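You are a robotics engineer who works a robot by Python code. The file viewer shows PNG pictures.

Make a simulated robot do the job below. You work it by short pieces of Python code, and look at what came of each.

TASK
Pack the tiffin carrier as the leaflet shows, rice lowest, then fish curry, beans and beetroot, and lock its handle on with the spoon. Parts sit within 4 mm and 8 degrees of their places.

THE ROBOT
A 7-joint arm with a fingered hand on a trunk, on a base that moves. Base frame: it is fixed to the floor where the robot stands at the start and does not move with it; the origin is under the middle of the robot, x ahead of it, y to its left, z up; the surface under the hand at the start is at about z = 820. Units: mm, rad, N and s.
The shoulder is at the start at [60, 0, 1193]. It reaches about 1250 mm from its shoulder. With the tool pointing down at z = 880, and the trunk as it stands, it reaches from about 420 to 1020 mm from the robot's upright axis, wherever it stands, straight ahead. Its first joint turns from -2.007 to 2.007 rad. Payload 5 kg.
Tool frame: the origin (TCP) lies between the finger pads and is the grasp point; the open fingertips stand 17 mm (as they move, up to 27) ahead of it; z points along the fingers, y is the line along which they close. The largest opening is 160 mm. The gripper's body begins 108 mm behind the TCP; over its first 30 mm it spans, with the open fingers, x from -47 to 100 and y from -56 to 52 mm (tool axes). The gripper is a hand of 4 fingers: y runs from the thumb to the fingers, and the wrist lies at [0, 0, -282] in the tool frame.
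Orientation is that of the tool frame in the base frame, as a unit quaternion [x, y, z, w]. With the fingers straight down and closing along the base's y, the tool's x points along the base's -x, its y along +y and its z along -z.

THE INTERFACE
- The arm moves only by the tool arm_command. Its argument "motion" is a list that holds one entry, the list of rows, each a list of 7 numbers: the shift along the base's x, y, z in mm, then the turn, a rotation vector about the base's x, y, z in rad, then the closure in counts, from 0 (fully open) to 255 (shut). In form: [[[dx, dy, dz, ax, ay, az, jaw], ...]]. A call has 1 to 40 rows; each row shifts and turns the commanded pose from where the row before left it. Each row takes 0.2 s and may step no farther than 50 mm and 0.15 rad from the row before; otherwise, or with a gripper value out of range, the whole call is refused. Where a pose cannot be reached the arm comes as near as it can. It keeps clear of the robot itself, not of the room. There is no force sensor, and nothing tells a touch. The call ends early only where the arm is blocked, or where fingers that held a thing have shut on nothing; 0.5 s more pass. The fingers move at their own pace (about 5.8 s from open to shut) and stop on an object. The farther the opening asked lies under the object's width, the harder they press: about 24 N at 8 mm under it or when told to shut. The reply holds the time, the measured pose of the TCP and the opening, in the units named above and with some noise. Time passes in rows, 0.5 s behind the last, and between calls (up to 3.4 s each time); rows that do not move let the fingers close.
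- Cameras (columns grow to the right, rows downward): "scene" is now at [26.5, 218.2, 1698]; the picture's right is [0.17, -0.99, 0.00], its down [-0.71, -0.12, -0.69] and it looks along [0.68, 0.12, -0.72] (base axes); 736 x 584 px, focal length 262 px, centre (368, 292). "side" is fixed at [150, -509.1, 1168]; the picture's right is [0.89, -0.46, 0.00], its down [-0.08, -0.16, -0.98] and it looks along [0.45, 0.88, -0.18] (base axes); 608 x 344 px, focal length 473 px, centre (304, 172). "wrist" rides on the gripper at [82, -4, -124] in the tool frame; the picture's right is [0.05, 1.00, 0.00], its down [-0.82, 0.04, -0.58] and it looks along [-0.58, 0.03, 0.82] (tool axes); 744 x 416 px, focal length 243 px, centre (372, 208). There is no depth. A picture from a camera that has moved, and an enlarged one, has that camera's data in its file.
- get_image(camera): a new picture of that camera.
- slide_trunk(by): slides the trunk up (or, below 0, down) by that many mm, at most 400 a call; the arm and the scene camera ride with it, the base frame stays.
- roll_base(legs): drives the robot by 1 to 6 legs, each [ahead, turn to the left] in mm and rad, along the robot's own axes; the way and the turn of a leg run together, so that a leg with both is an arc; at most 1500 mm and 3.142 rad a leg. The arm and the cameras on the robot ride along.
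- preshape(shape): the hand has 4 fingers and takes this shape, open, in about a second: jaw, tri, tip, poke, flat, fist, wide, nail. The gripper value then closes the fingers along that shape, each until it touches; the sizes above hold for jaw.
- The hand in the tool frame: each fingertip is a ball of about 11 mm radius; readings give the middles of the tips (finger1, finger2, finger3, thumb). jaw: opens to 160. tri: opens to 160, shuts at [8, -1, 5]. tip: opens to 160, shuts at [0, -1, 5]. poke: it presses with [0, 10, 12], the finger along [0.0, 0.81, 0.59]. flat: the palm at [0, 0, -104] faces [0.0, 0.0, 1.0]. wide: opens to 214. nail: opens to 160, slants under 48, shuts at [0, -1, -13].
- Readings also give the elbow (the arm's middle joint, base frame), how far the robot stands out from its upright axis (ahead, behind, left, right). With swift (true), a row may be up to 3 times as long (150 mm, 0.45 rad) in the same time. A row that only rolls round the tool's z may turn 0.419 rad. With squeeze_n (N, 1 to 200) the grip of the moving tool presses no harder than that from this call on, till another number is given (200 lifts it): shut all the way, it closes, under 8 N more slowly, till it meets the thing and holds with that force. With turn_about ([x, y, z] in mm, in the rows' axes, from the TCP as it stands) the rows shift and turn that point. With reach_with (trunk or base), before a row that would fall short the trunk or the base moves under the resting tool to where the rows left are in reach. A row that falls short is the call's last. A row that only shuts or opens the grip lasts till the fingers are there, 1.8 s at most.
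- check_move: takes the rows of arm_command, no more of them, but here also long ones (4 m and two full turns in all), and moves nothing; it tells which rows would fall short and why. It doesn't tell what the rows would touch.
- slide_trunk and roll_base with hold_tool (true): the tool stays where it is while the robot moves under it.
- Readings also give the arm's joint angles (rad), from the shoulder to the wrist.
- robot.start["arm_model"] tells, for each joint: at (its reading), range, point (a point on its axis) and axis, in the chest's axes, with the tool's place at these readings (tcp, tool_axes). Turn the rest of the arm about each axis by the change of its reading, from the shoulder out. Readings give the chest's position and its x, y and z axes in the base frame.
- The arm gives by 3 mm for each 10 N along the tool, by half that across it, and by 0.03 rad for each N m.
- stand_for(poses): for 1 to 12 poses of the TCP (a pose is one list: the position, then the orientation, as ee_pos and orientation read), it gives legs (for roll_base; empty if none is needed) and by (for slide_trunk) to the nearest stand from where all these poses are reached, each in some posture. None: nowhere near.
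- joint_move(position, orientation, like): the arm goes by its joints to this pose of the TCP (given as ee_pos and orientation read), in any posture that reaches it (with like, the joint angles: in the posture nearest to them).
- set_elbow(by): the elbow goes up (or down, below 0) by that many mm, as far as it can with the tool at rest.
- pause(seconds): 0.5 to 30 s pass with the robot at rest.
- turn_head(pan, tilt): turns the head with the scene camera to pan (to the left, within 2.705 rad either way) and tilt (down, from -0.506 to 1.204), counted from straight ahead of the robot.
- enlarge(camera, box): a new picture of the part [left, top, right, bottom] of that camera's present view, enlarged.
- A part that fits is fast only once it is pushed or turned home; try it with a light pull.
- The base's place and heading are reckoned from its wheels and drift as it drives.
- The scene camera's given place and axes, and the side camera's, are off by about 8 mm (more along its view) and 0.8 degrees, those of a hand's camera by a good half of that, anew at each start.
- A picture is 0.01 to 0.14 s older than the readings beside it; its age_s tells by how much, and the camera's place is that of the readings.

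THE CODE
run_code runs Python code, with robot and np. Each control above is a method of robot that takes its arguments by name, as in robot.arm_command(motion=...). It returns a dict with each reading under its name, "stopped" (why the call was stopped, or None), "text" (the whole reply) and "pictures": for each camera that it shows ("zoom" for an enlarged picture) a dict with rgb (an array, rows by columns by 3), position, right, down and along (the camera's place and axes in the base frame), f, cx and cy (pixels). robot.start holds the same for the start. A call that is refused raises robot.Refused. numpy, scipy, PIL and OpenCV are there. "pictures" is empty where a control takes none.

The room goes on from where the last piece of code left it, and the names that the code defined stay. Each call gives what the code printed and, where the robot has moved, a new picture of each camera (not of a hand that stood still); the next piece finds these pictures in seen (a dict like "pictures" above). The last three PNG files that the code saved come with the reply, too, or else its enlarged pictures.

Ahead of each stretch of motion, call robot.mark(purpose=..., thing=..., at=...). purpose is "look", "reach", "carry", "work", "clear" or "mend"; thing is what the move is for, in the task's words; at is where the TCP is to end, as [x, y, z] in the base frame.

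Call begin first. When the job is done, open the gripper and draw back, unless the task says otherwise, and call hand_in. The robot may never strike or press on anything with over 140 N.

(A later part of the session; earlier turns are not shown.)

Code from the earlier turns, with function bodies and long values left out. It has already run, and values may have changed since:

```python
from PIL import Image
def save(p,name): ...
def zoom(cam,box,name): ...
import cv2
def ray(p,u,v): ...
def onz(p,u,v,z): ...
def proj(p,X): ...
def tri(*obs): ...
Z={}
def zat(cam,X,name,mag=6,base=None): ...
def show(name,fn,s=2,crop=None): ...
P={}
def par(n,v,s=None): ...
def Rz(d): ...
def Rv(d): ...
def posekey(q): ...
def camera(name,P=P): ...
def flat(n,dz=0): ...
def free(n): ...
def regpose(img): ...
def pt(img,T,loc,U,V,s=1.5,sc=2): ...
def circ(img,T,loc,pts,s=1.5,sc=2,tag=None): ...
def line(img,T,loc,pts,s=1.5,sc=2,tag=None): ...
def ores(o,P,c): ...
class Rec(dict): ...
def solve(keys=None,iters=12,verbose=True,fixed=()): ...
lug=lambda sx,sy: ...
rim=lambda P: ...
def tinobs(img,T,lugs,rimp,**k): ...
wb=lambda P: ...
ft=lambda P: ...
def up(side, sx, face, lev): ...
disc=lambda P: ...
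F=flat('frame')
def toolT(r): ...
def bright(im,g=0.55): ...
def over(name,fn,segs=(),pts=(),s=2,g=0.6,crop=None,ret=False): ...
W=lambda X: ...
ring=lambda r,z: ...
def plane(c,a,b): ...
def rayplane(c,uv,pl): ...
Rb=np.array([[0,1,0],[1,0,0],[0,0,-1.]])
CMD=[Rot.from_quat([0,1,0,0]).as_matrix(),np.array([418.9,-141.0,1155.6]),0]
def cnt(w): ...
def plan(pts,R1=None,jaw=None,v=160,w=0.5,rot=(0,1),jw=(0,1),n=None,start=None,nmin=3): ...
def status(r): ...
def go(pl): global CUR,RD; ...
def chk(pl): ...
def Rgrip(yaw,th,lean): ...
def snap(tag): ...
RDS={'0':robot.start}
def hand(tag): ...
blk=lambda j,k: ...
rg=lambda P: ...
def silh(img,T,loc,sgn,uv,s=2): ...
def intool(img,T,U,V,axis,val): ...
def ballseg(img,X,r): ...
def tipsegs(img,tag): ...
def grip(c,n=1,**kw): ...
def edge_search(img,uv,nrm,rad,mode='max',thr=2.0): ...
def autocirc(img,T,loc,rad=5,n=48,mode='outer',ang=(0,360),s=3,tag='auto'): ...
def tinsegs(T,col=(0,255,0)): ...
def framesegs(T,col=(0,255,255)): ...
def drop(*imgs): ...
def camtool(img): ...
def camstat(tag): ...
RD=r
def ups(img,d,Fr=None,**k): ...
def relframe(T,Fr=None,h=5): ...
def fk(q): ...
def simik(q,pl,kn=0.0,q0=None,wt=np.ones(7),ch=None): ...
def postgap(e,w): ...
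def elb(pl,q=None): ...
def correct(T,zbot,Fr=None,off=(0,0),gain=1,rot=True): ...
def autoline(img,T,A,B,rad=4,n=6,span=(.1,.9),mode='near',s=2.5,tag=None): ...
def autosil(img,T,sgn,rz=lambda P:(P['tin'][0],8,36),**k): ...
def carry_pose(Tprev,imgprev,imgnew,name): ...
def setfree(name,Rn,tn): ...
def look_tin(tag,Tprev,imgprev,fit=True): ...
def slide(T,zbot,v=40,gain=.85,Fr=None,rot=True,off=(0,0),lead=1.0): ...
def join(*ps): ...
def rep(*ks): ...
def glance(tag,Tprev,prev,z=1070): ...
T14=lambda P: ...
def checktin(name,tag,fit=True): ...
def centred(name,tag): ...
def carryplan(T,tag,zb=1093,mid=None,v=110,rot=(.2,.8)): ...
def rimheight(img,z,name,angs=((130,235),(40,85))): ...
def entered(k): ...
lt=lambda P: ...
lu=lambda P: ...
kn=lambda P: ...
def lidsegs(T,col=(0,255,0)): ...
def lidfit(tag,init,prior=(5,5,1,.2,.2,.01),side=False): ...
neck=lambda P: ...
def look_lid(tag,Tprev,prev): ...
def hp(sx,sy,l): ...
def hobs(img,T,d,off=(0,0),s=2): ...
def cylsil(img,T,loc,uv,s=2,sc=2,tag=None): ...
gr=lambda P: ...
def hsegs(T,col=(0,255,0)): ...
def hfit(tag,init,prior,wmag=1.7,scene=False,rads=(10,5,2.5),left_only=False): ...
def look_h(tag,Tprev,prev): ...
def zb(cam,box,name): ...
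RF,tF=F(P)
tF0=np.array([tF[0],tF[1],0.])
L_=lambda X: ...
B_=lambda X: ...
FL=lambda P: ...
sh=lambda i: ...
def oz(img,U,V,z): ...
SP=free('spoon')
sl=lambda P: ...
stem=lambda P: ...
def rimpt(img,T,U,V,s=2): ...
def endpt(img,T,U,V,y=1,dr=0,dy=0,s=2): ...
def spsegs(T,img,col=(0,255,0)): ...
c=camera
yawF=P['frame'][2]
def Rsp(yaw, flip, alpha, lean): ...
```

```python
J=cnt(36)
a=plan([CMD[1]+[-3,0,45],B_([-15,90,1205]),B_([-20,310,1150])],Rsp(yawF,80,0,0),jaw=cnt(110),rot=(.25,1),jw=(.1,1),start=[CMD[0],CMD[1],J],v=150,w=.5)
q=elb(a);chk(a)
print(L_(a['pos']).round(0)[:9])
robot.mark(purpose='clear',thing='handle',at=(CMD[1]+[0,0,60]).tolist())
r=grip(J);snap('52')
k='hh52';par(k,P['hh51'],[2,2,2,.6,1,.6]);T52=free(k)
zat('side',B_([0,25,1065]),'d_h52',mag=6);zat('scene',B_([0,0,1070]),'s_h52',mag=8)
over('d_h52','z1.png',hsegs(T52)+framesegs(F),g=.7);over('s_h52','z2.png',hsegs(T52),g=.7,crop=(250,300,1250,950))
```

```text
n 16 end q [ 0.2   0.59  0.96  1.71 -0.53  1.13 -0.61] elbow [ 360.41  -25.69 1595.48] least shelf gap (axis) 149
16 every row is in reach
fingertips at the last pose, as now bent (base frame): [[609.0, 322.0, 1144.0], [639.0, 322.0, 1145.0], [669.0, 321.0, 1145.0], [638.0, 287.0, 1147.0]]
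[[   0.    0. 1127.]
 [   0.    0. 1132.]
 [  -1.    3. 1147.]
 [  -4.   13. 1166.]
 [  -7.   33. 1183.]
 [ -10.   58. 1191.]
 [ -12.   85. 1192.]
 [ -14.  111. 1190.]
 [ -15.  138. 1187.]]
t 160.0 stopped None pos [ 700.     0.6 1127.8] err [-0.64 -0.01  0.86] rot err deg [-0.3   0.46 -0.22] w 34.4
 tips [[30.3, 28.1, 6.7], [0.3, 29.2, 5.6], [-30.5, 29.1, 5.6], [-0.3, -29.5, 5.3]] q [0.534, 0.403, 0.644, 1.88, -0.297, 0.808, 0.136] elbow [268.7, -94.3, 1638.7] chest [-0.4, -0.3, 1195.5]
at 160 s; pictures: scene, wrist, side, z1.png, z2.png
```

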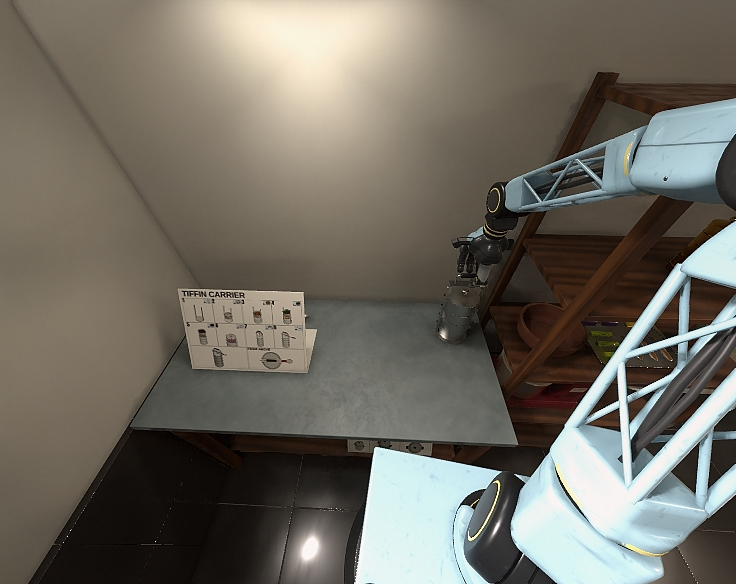

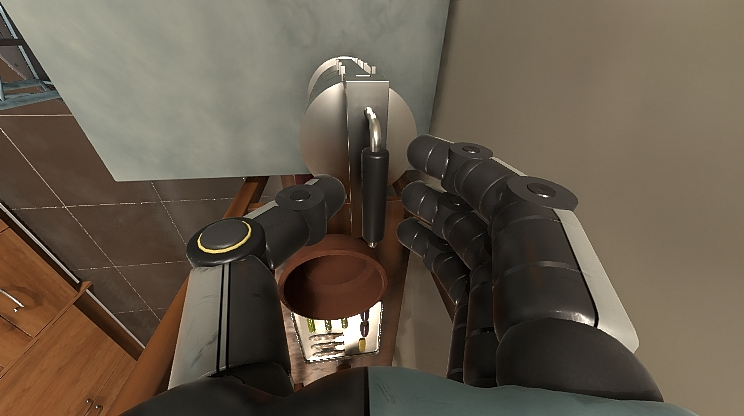

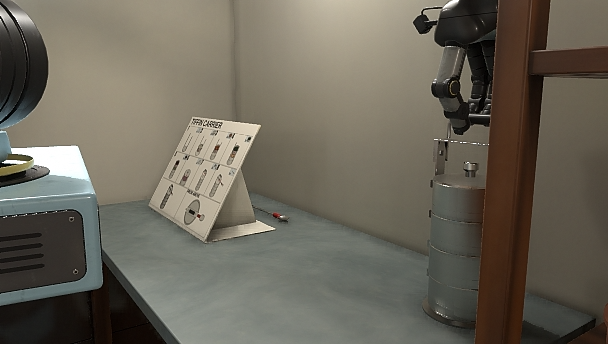

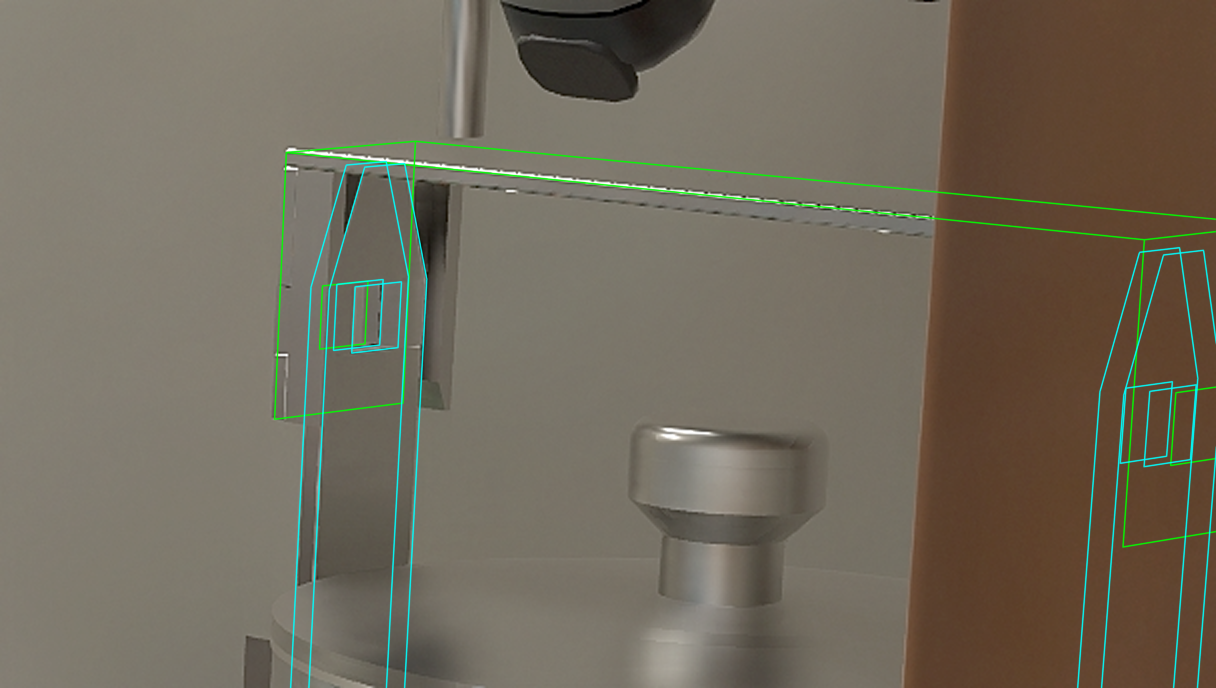

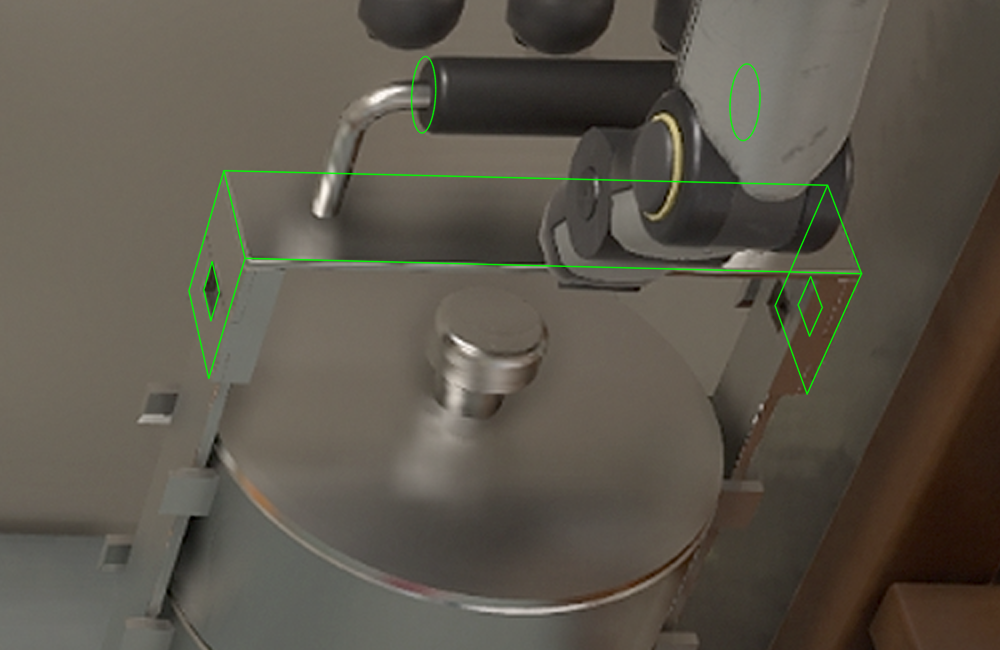

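```python
robot.mark(purpose='reach',thing='spoon',at=[662.7,640.5,826])
r=robot.preshape(shape='nail');RD=r;CMD[2]=0;status(r);print(r['text'])
snap('53')
zat('side',B_([0,25,1170]),'d_n53',mag=2.2);zat('scene',B_([20,0,1200]),'s_n53',mag=4)
over('d_n53','z1.png',g=.5);over('s_n53','z2.png',g=.5)
for c_ in (cnt(60),cnt(25),cnt(12),255):
    print(robot.check_move(motion=[[[0,0,0,0,0,0,c_]]])['text'])
```

```text
t 160.9 stopped None pos [ 700.     0.6 1127.9] err [-0.64 -0.01  0.96] rot err deg [-0.21  0.38 -0.22] w 159.5
 tips [[30.3, 117.1, -9.1], [-0.3, 89.5, 7.2], [-30.1, 121.9, -11.8], [0.3, -88.6, 6.2]] q [0.534, 0.403, 0.644, 1.88, -0.297, 0.806, 0.136] elbow [268.7, -94.3, 1638.7] chest [-0.4, -0.3, 1195.5]
clock: 160.9
ee_pos: [700.0, 0.6, 1127.9]
orientation: [0.665, 0.743, 0.06, 0.043]
gripper_width: 159.5
shape: nail
fingertips: [[30.3, 117.1, -9.1], [-0.3, 89.5, 7.2], [-30.1, 121.9, -11.8], [0.3, -88.6, 6.2]]
joint angles: [0.534, 0.403, 0.644, 1.88, -0.297, 0.806, 0.136]
elbow: [268.7, -94.3, 1638.7]
trunk travel left (down, up): [-548.0, 442.0]
robot x, y, heading: [-1.1, 0.9, -0.006]
stands out: [838.0, 310.0, 350.0, 350.0]
chest position: [-0.4, -0.3, 1195.5]
chest axes: [[1.0, 0.0, -0.0001], [0.0, 1.0, 0.0], [0.0001, 0.0, 1.0]]
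head pan, tilt: [0.171, 0.805]
every row is in reach
fingertips at the last pose, as now bent (base frame): [[810.0, 43.0, 1155.0], [788.0, 10.0, 1134.0], [821.0, -17.0, 1157.0], [613.0, -10.0, 1109.0]]
every row is in reach
fingertips at the last pose, as now bent (base frame): [[810.0, 43.0, 1155.0], [788.0, 10.0, 1134.0], [821.0, -17.0, 1157.0], [613.0, -10.0, 1109.0]]
every row is in reach
fingertips at the last pose, as now bent (base frame): [[810.0, 43.0, 1155.0], [788.0, 10.0, 1134.0], [821.0, -17.0, 1157.0], [613.0, -10.0, 1109.0]]
every row is in reach
fingertips at the last pose, as now bent (base frame): [[810.0, 43.0, 1155.0], [788.0, 10.0, 1134.0], [821.0, -17.0, 1157.0], [613.0, -10.0, 1109.0]]
at 161 s; pictures: scene, wrist, side, z1.png, z2.png
```

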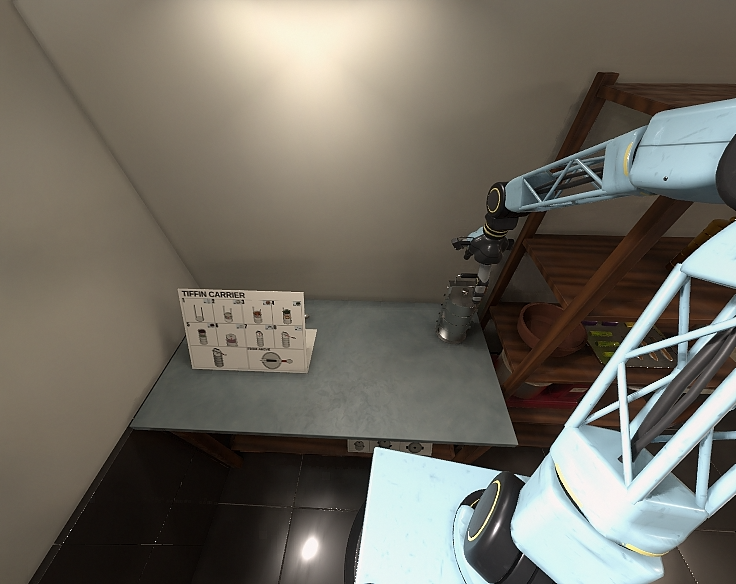

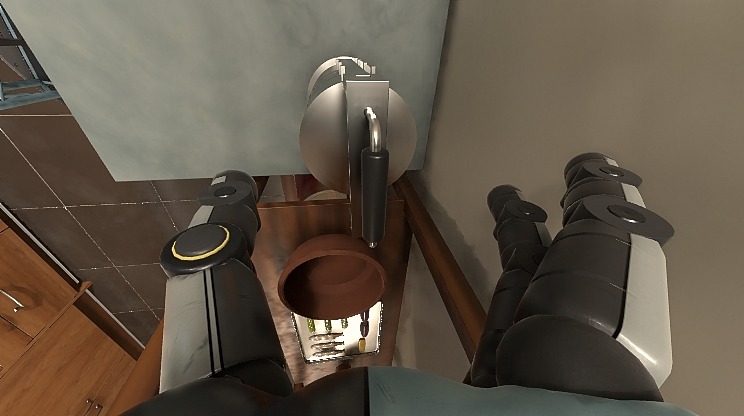

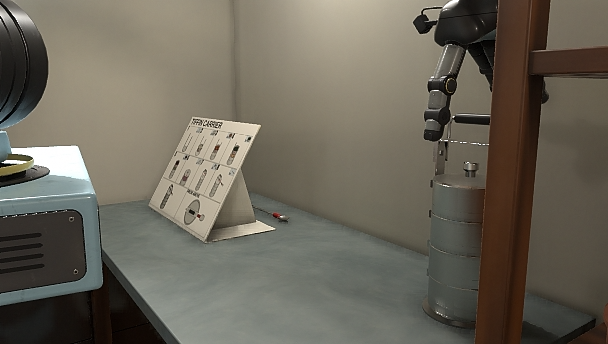

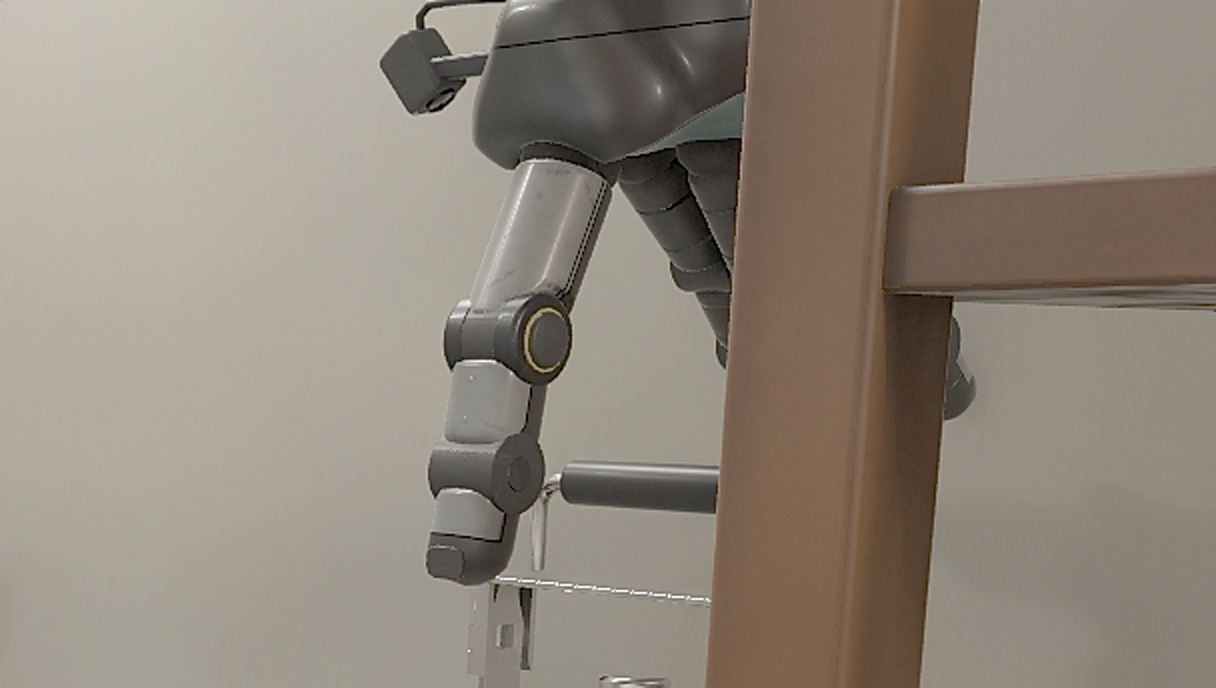

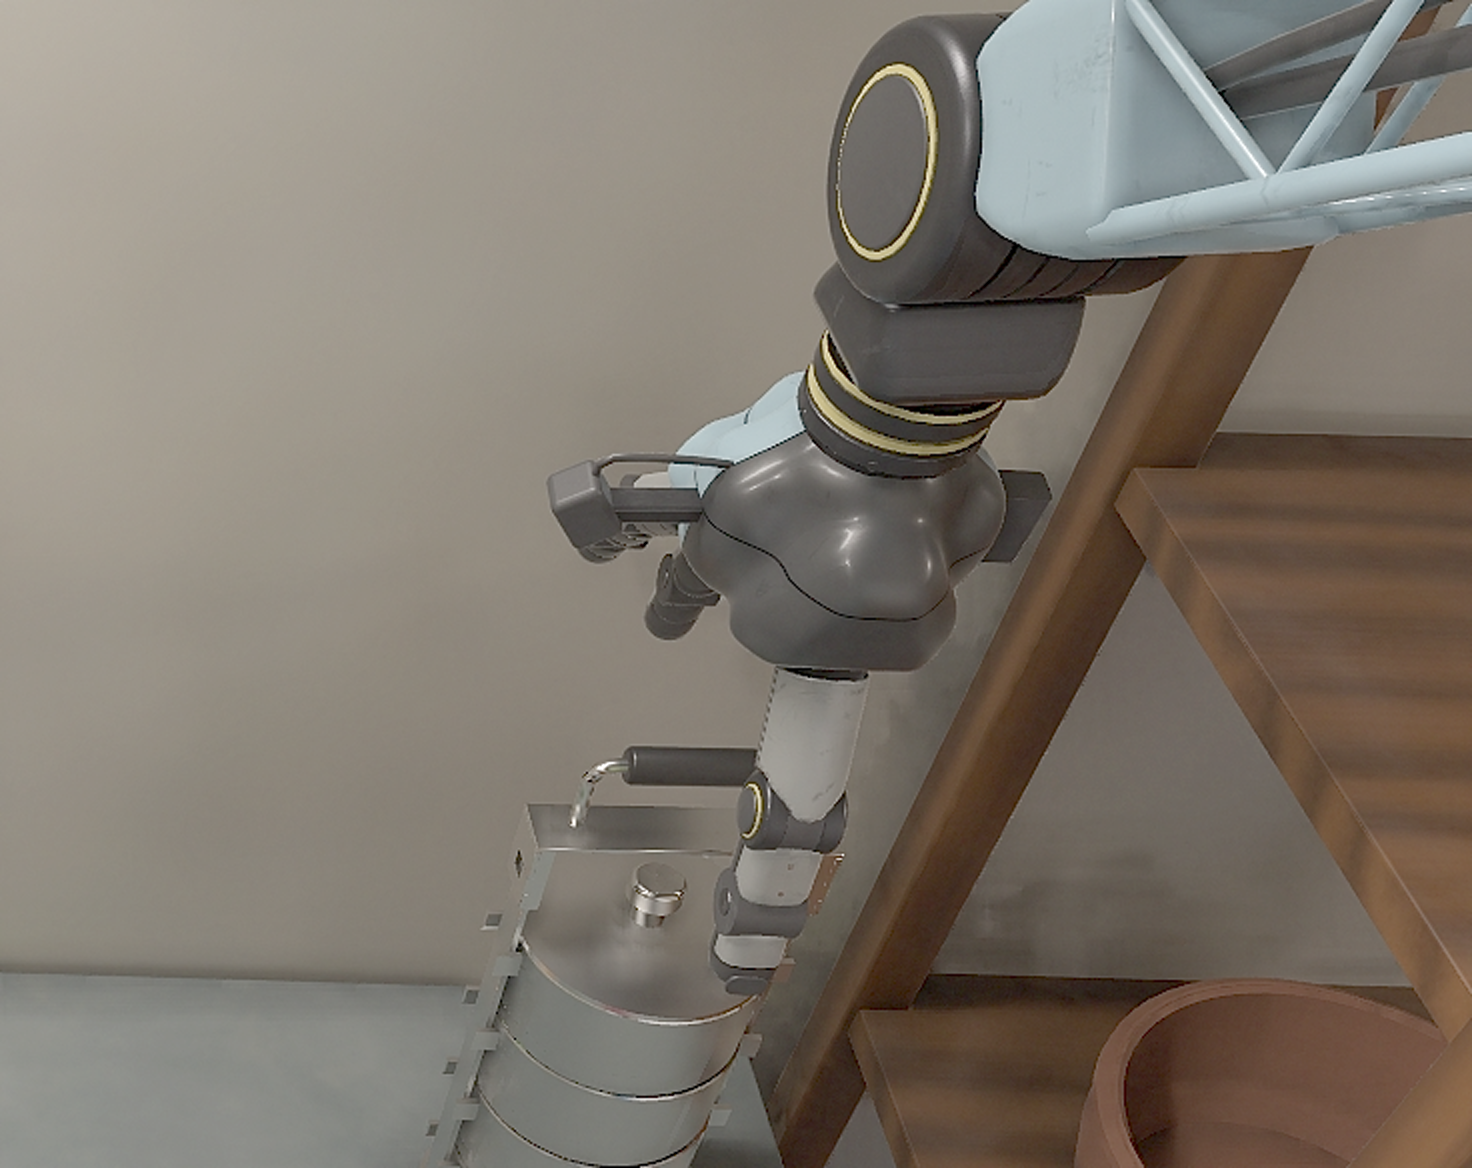

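```python
a=plan([B_([-12,70,1165]),B_([-15,220,1150]),B_([-10,350,1070])],Rsp(yawF,100,0,0),jaw=cnt(26),rot=(.2,1),jw=(0,.9),n=22)
q=elb(a);chk(a)
print(np.column_stack([L_(a['pos'])[1:],a['rows'][:,6]]).round(0)[:10])
robot.mark(purpose='reach',thing='spoon',at=[662.7,640.5,826])
r=go(a);snap('54')
Rt,tt=toolT(r)
zat('side',tt+[0,30,50],'d_n54',mag=3.2);zat('scene',tt+[0,30,40],'s_n54',mag=6);zat('wrist',P['spoon'][:3],'w_sp54',mag=3)
over('d_n54','z1.png',g=.5);over('s_n54','z2.png',g=.5);over('w_sp54','z3.png',spsegs(SP,'w_sp54'),g=.7)
```

```text
n 22 end q [ 0.12  0.75  0.96  1.71 -0.69  1.07 -0.81] elbow [ 418.27   -8.37 1545.37] least shelf gap (axis) 149
22 every row is in reach
fingertips at the last pose, as now bent (base frame): [[579.0, 448.0, 1079.0], [617.0, 430.0, 1063.0], [635.0, 471.0, 1082.0], [670.0, 261.0, 1065.0]]
[[  -0.    3. 1128.    2.]
 [  -1.   10. 1132.    7.]
 [  -3.   23. 1138.   16.]
 [  -6.   39. 1144.   27.]
 [  -8.   58. 1150.   40.]
 [ -10.   78. 1155.   53.]
 [ -11.   99. 1158.   66.]
 [ -13.  119. 1159.   79.]
 [ -13.  140. 1158.   92.]
 [ -14.  161. 1155.  105.]]
t 165.8 stopped None pos [ 645.3  347.7 1071.4] err [1.03 1.72 1.4 ] rot err deg [-0.3  -0.28 -0.07] w 24.7
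 tips [[30.0, 123.2, -13.9], [0.1, 23.4, -11.7], [-30.2, 119.5, -9.9], [0.0, -26.3, -14.2]] q [0.12, 0.738, 0.963, 1.705, -0.689, 1.07, -0.806] elbow [417.6, -8.4, 1544.3] chest [-0.3, 0.1, 1192.0]
at 166 s; pictures: scene, wrist, side, z1.png, z2.png, z3.png
```

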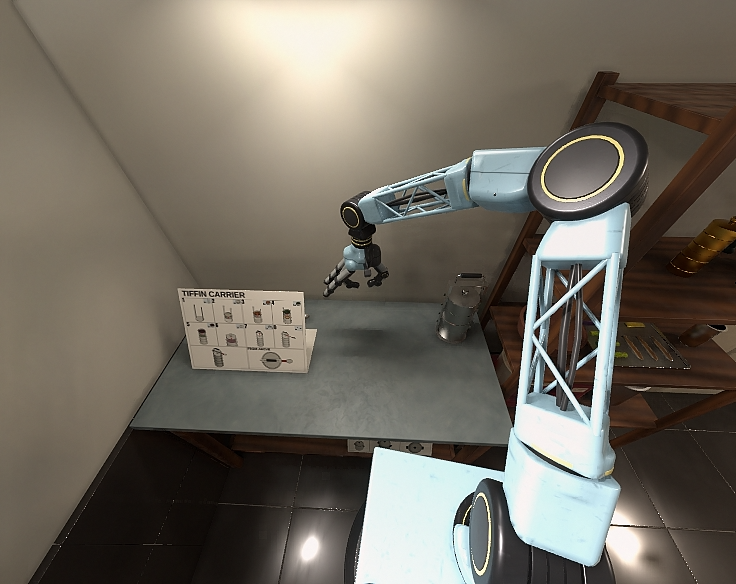

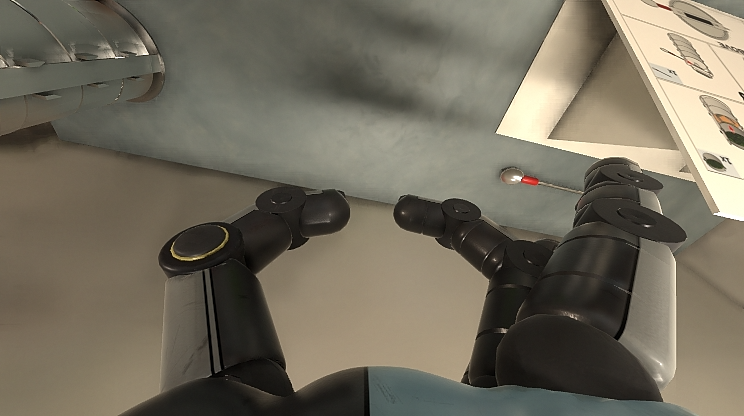

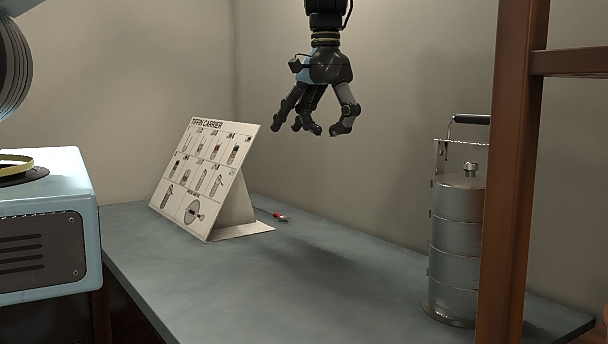

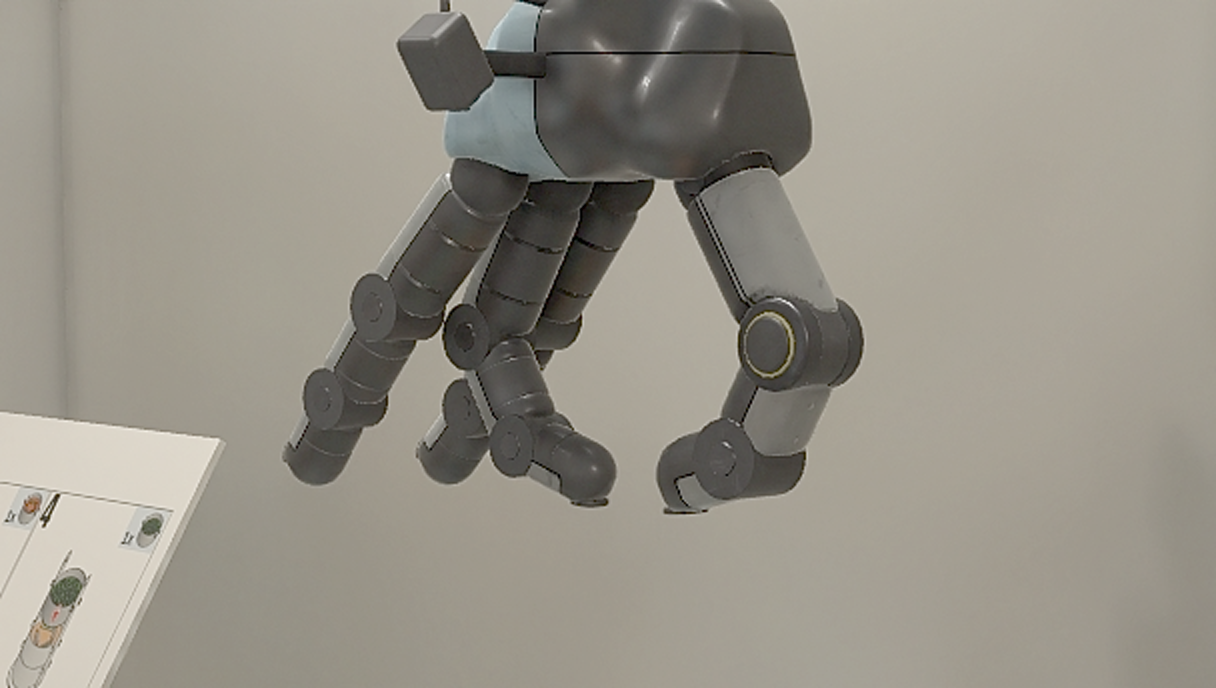

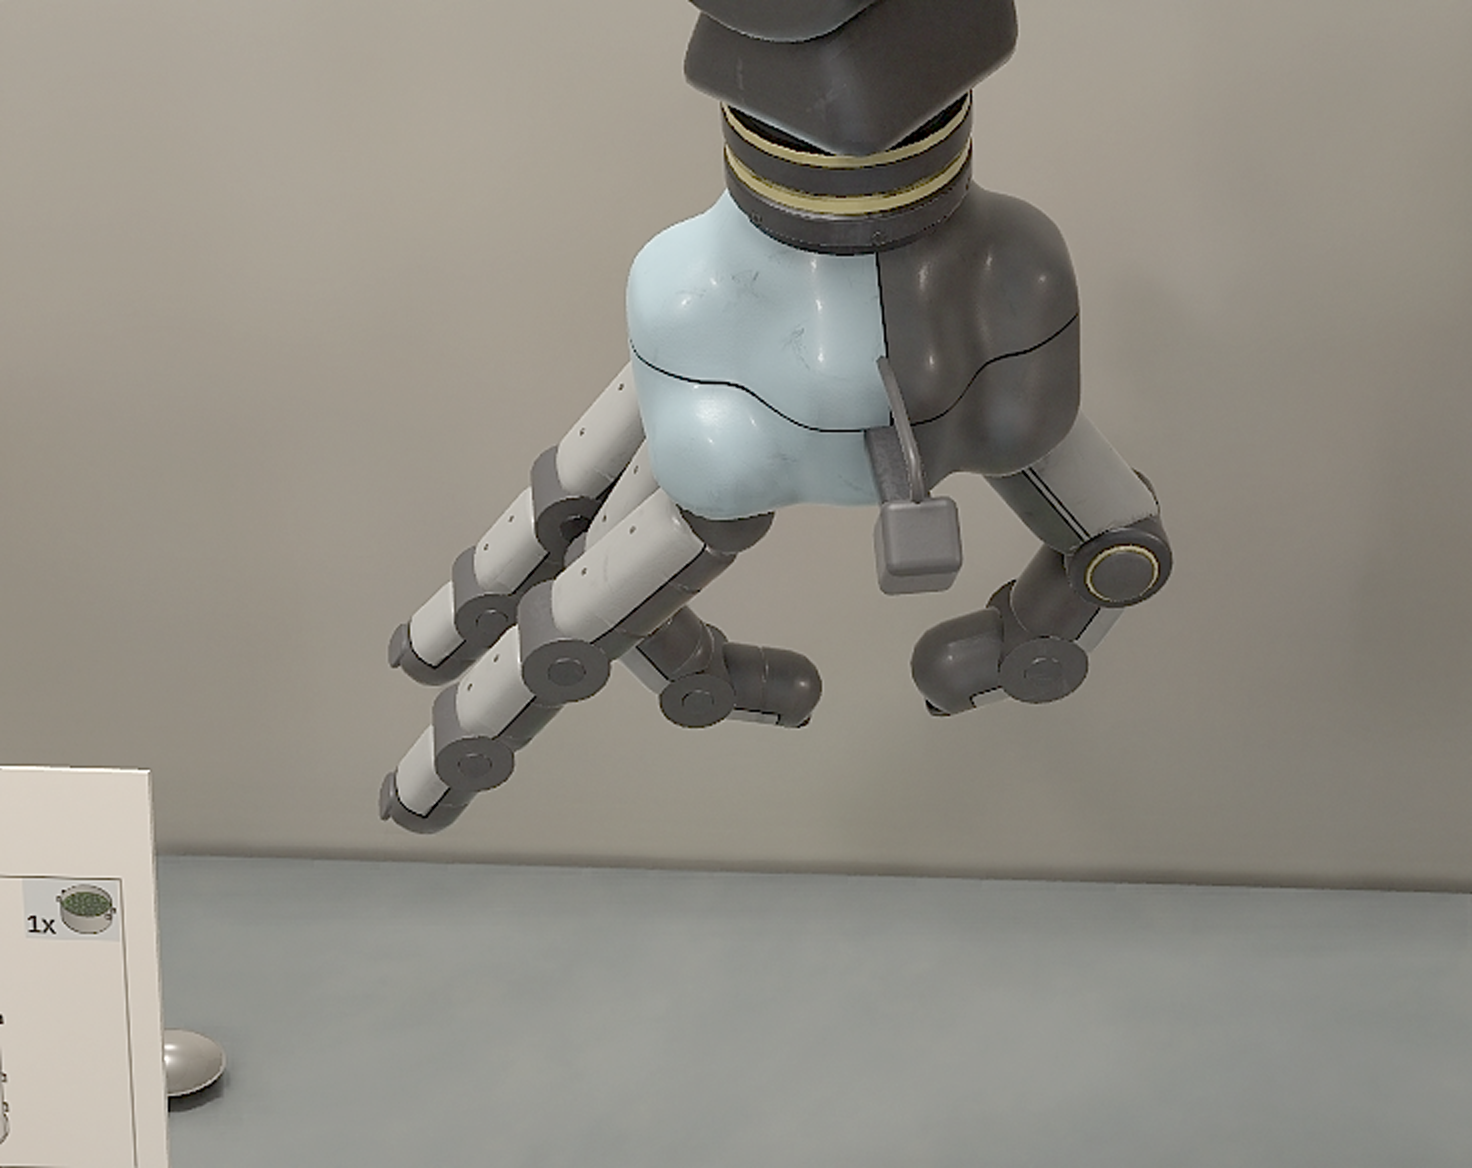

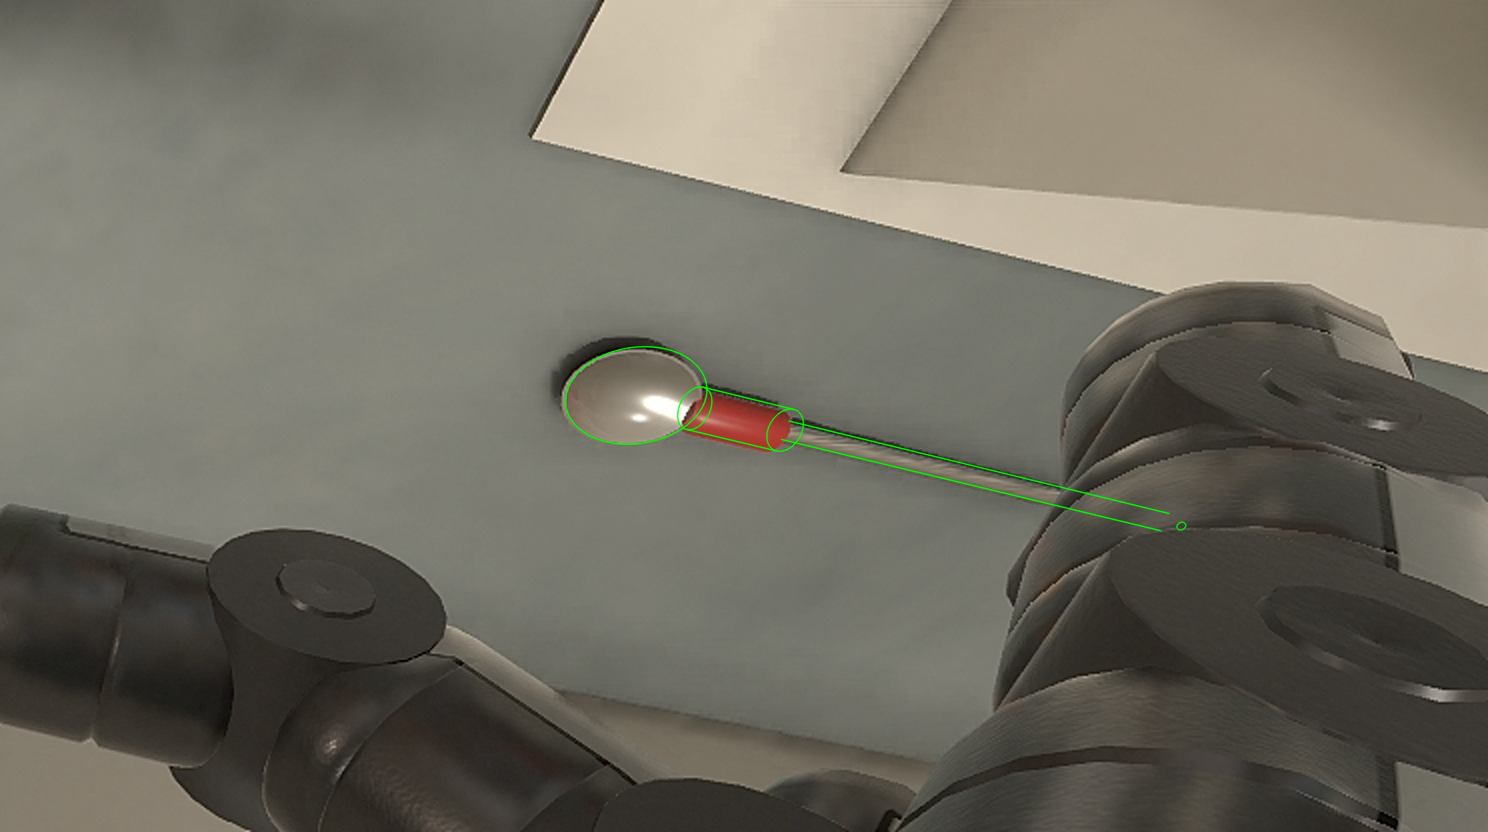

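```python
Rt,tt=toolT(RDS['54'])
def t2(du,su): 
    X,e=tri((c('d_n54'),du[0]/2,du[1]/2),(c('s_n54'),su[0]/2,su[1]/2));return (Rt.T@(X-tt)).round(1),np.round(e,1)
print('f1 pip',t2((371,307),(567,671)));print('f1 dip',t2((322,399),(474,765)));print('f2 dip',t2((511,446),(697,701)));print('th pip',t2((767,344),(1120,572)));print('th dip',t2((721,459),(1043,669)))
def onx(img,U,V,x):
    o,d=ray(c(img),U/2,V/2);o=Rt.T@(o-tt);d=Rt.T@d;return (o+d*(x-o[0])/d[0]).round(1)
print('f2 pip',onx('d_n54',465,337,12))
zat('side',tt+[0,0,10],'d_nail',mag=8);over('d_nail','z1.png',tipsegs('d_nail','54'),g=.45)
zb('wrist',[480,60,744,208],'w_fin');im=Z['w_fin']['rgb'].astype(float);Image.fromarray(cv2.resize(np.clip((im-90)*1.7,0,255).astype(np.uint8),None,fx=2,fy=2)).save('z2.png')
q=np.array(RD['joint angles']);R_,t_,ax,pp=fk(q);ch=np.array(RD['chest position']);w=pp[5]+ch;a6=ax[5];print(w,a6,t_+ch)
u=np.cross(a6,[0,0,1]);u/=np.linalg.norm(u);v=np.cross(a6,u);an=np.linspace(0,2*np.pi,50)[:,None]
zat('scene',w+[-40,-60,0],'s_wr',mag=4.5)
over('s_wr','z3.png',[(w+a6*s*45+40*(u*np.cos(an)+v*np.sin(an)),(0,255,0)) for s in (1,-1)],g=.6)
def ony(img,U,V,y):
    o,d=ray(c(img),U/2,V/2);o=L_(o);d=d@RF;return (o+d*(y-o[1])/d[1]).round(1)
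print('fin edge',ony('d_leaf',590,551,626),ony('d_leaf',513,288,626),ony('w_sp54',842,172,626),ony('w_sp54',1480,227,626))
print('leaf front',ony('d_leaf',334,649,543.3),ony('d_leaf',606,73,543.3),ony('d_leaf',612,77,543.3),ony('d_leaf',342,650,543.3))
```

```text
f1 pip (array([ 43.1,  79.7, -66.7]), array([0.7, 0.7]))
f1 dip (array([ 41.7, 106.9, -34.8]), array([0.4, 0.4]))
f2 dip (array([ 11.1,  46.3, -20. ]), array([0.2, 0.2]))
th pip (array([ 15.9, -69.6, -57.2]), array([0.4, 0.4]))
th dip (array([ 13.6, -49.6, -21. ]), array([0.6, 0.6]))
f2 pip [ 12.   67.5 -55.7]
[ 642.28  347.8  1353.19] [-0.88  0.48 -0.01] [ 644.1   346.94 1071.5 ]
fin edge [-24.2 626.  823.3] [-66.9 626.  970.3] [-22.8 626.  822.3] [-64.4 626.  962. ]
leaf front [-205.5  543.3  825. ] [ -57.2  543.3 1085.4] [ -53.9  543.3 1083.4] [-201.6  543.3  823.8]
at 166 s; pictures: z1.png, z2.png, z3.png
```

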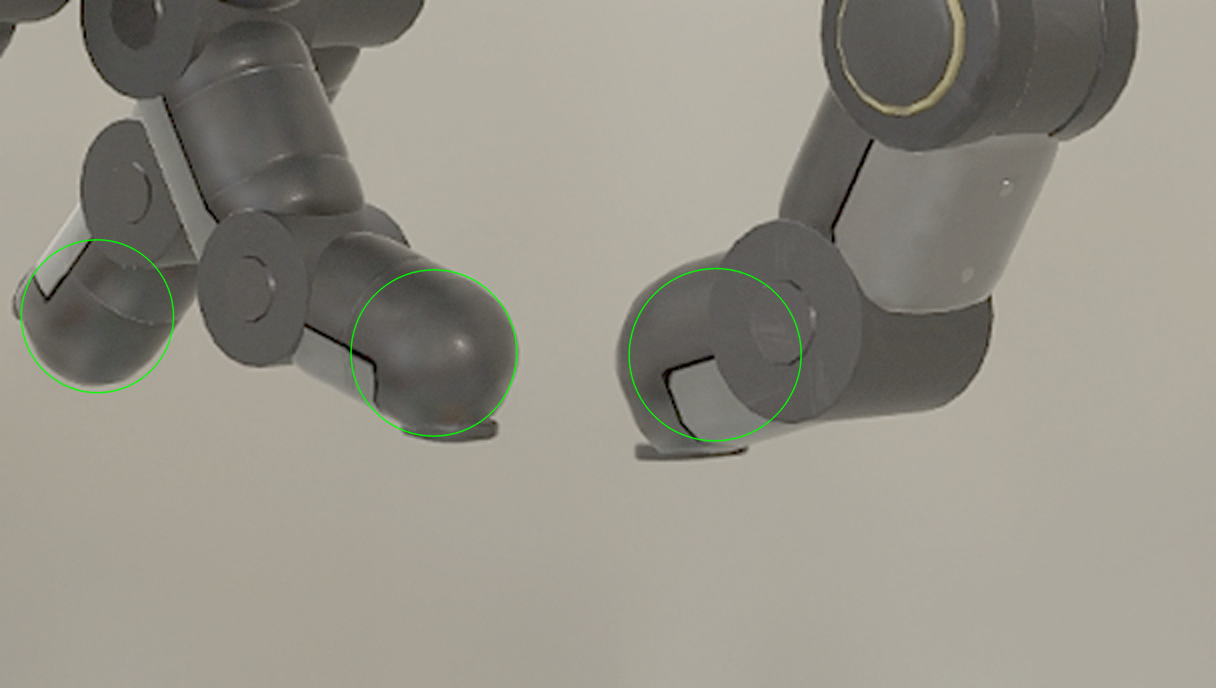

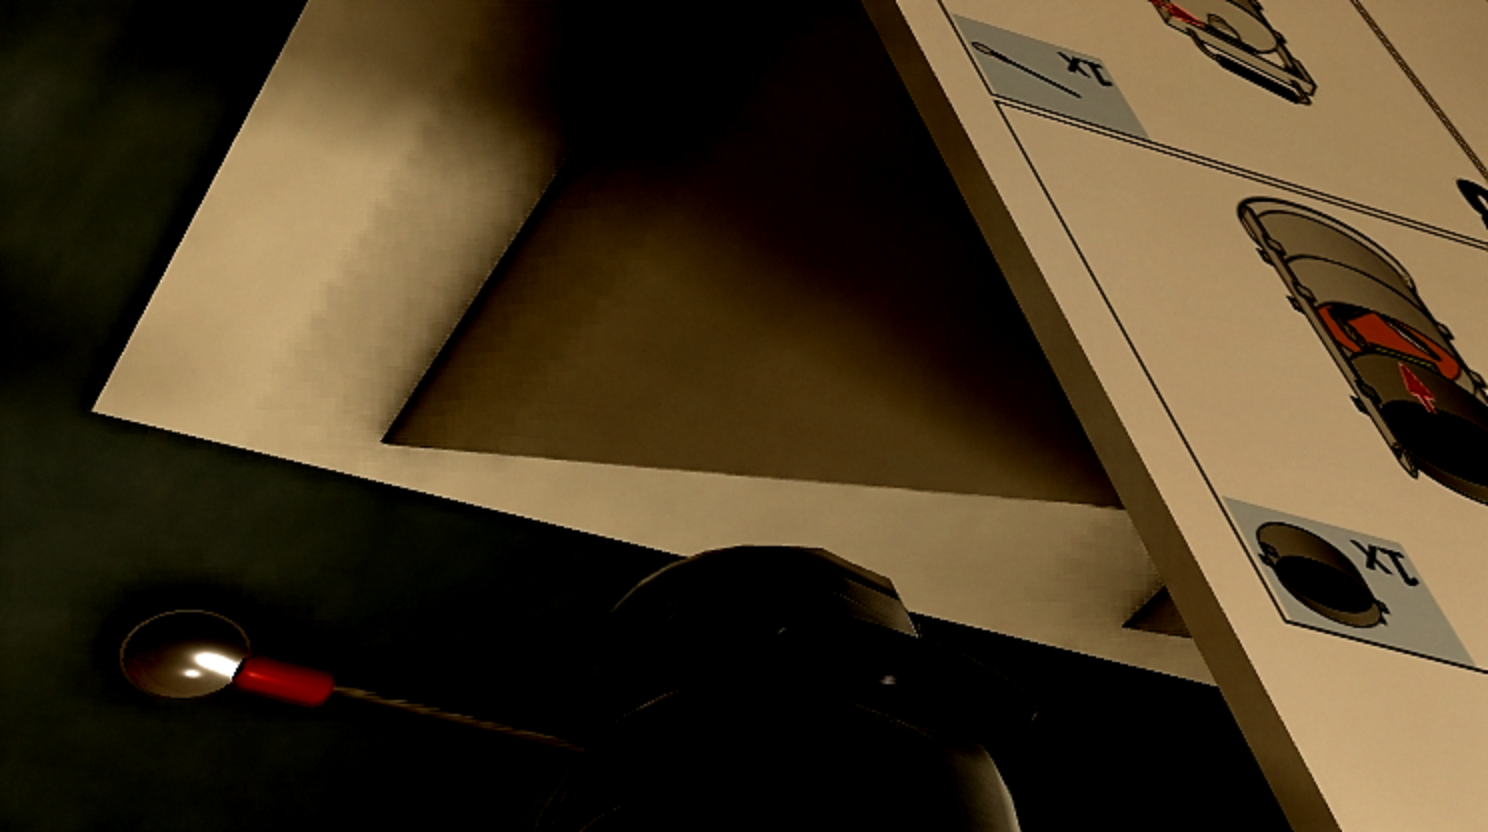

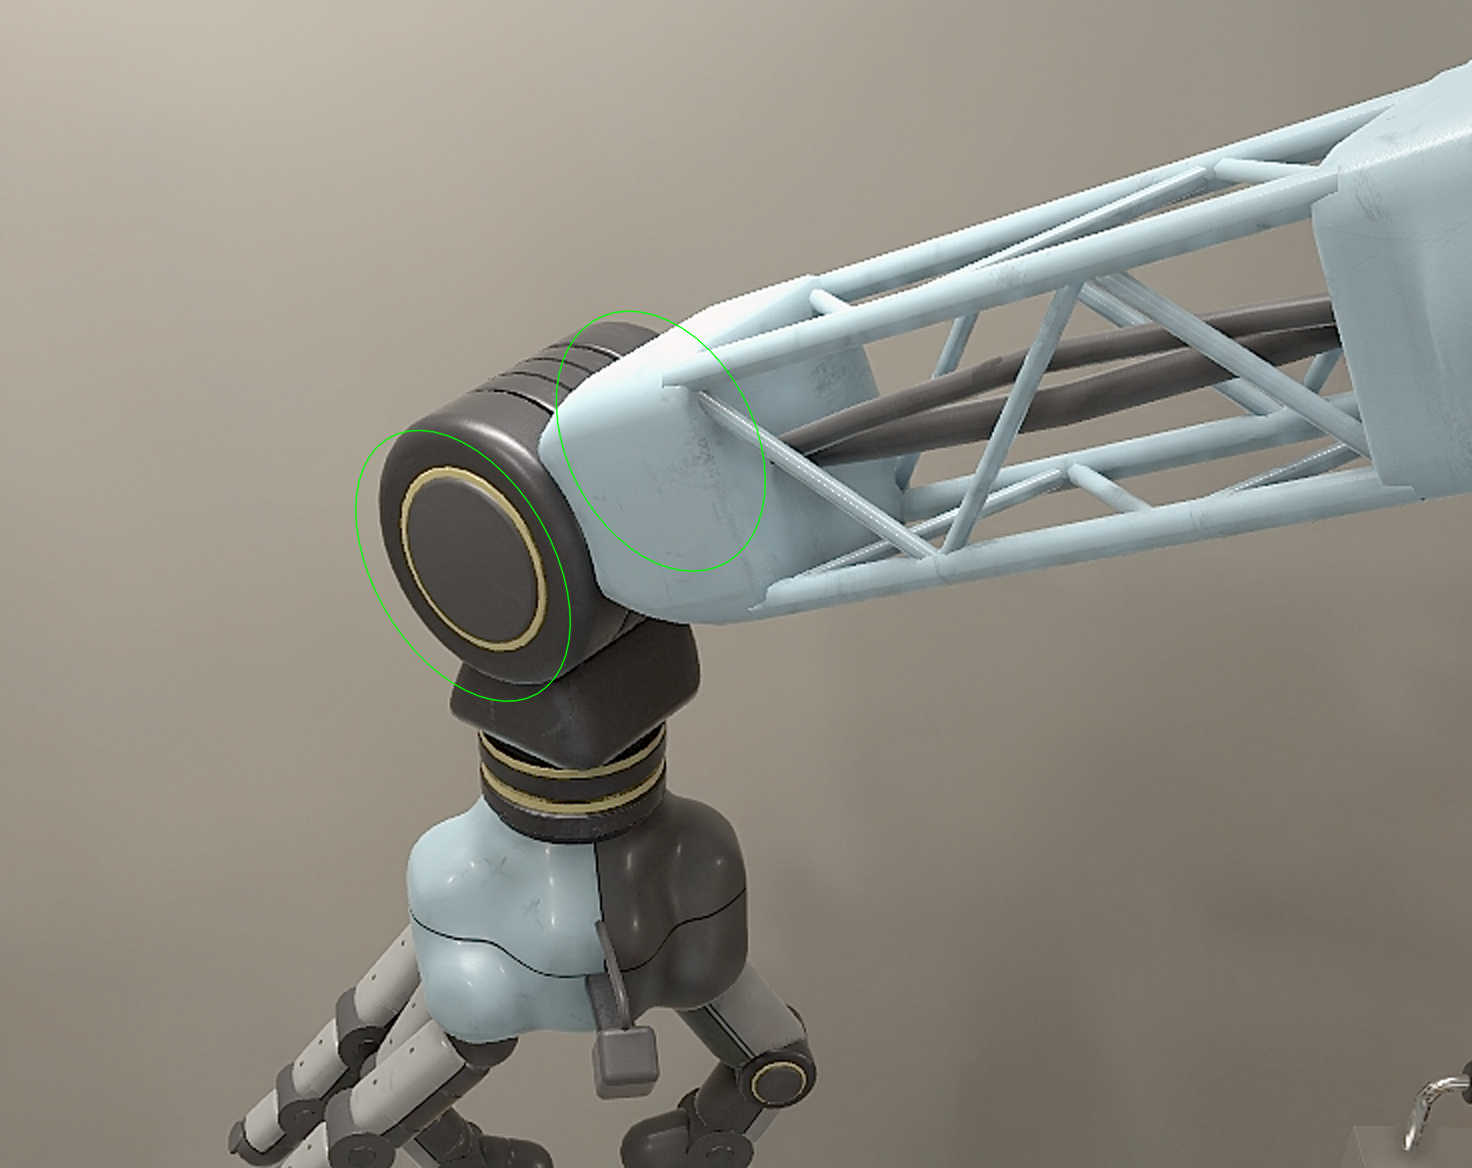

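```python
zat('wrist',B_([-32,630,850]),'w_fin2',mag=9);im=Z['w_fin2']['rgb'].astype(float).mean(2);print(np.percentile(im,[5,30,60,80,95]))
hi=np.percentile(im,90);Image.fromarray(cv2.resize(np.clip((cv2.GaussianBlur(im,(0,0),1.2)-hi+22)*8,0,255).astype(np.uint8),None,fx=2,fy=2)).save('z1.png')
zat('wrist',tt,'w_nail',mag=4);over('w_nail','z2.png',tipsegs('w_nail','54'),g=.45)
zat('wrist',P['spoon'][:3]+[0,10,0],'w_sp54b',mag=8);over('w_sp54b','z3.png',g=.7)
print(oz('w_fin',1122,627,823),oz('w_fin',382,441,823),oz('w_fin',93,410,823))
```

```text
[ 81.33  99.33 111.67 161.   169.67]
[-22.22 877.18 823.  ] [-23.32 624.98 823.  ] [-13.39 542.38 823.  ]
at 166 s; pictures: z1.png, z2.png, z3.png
```

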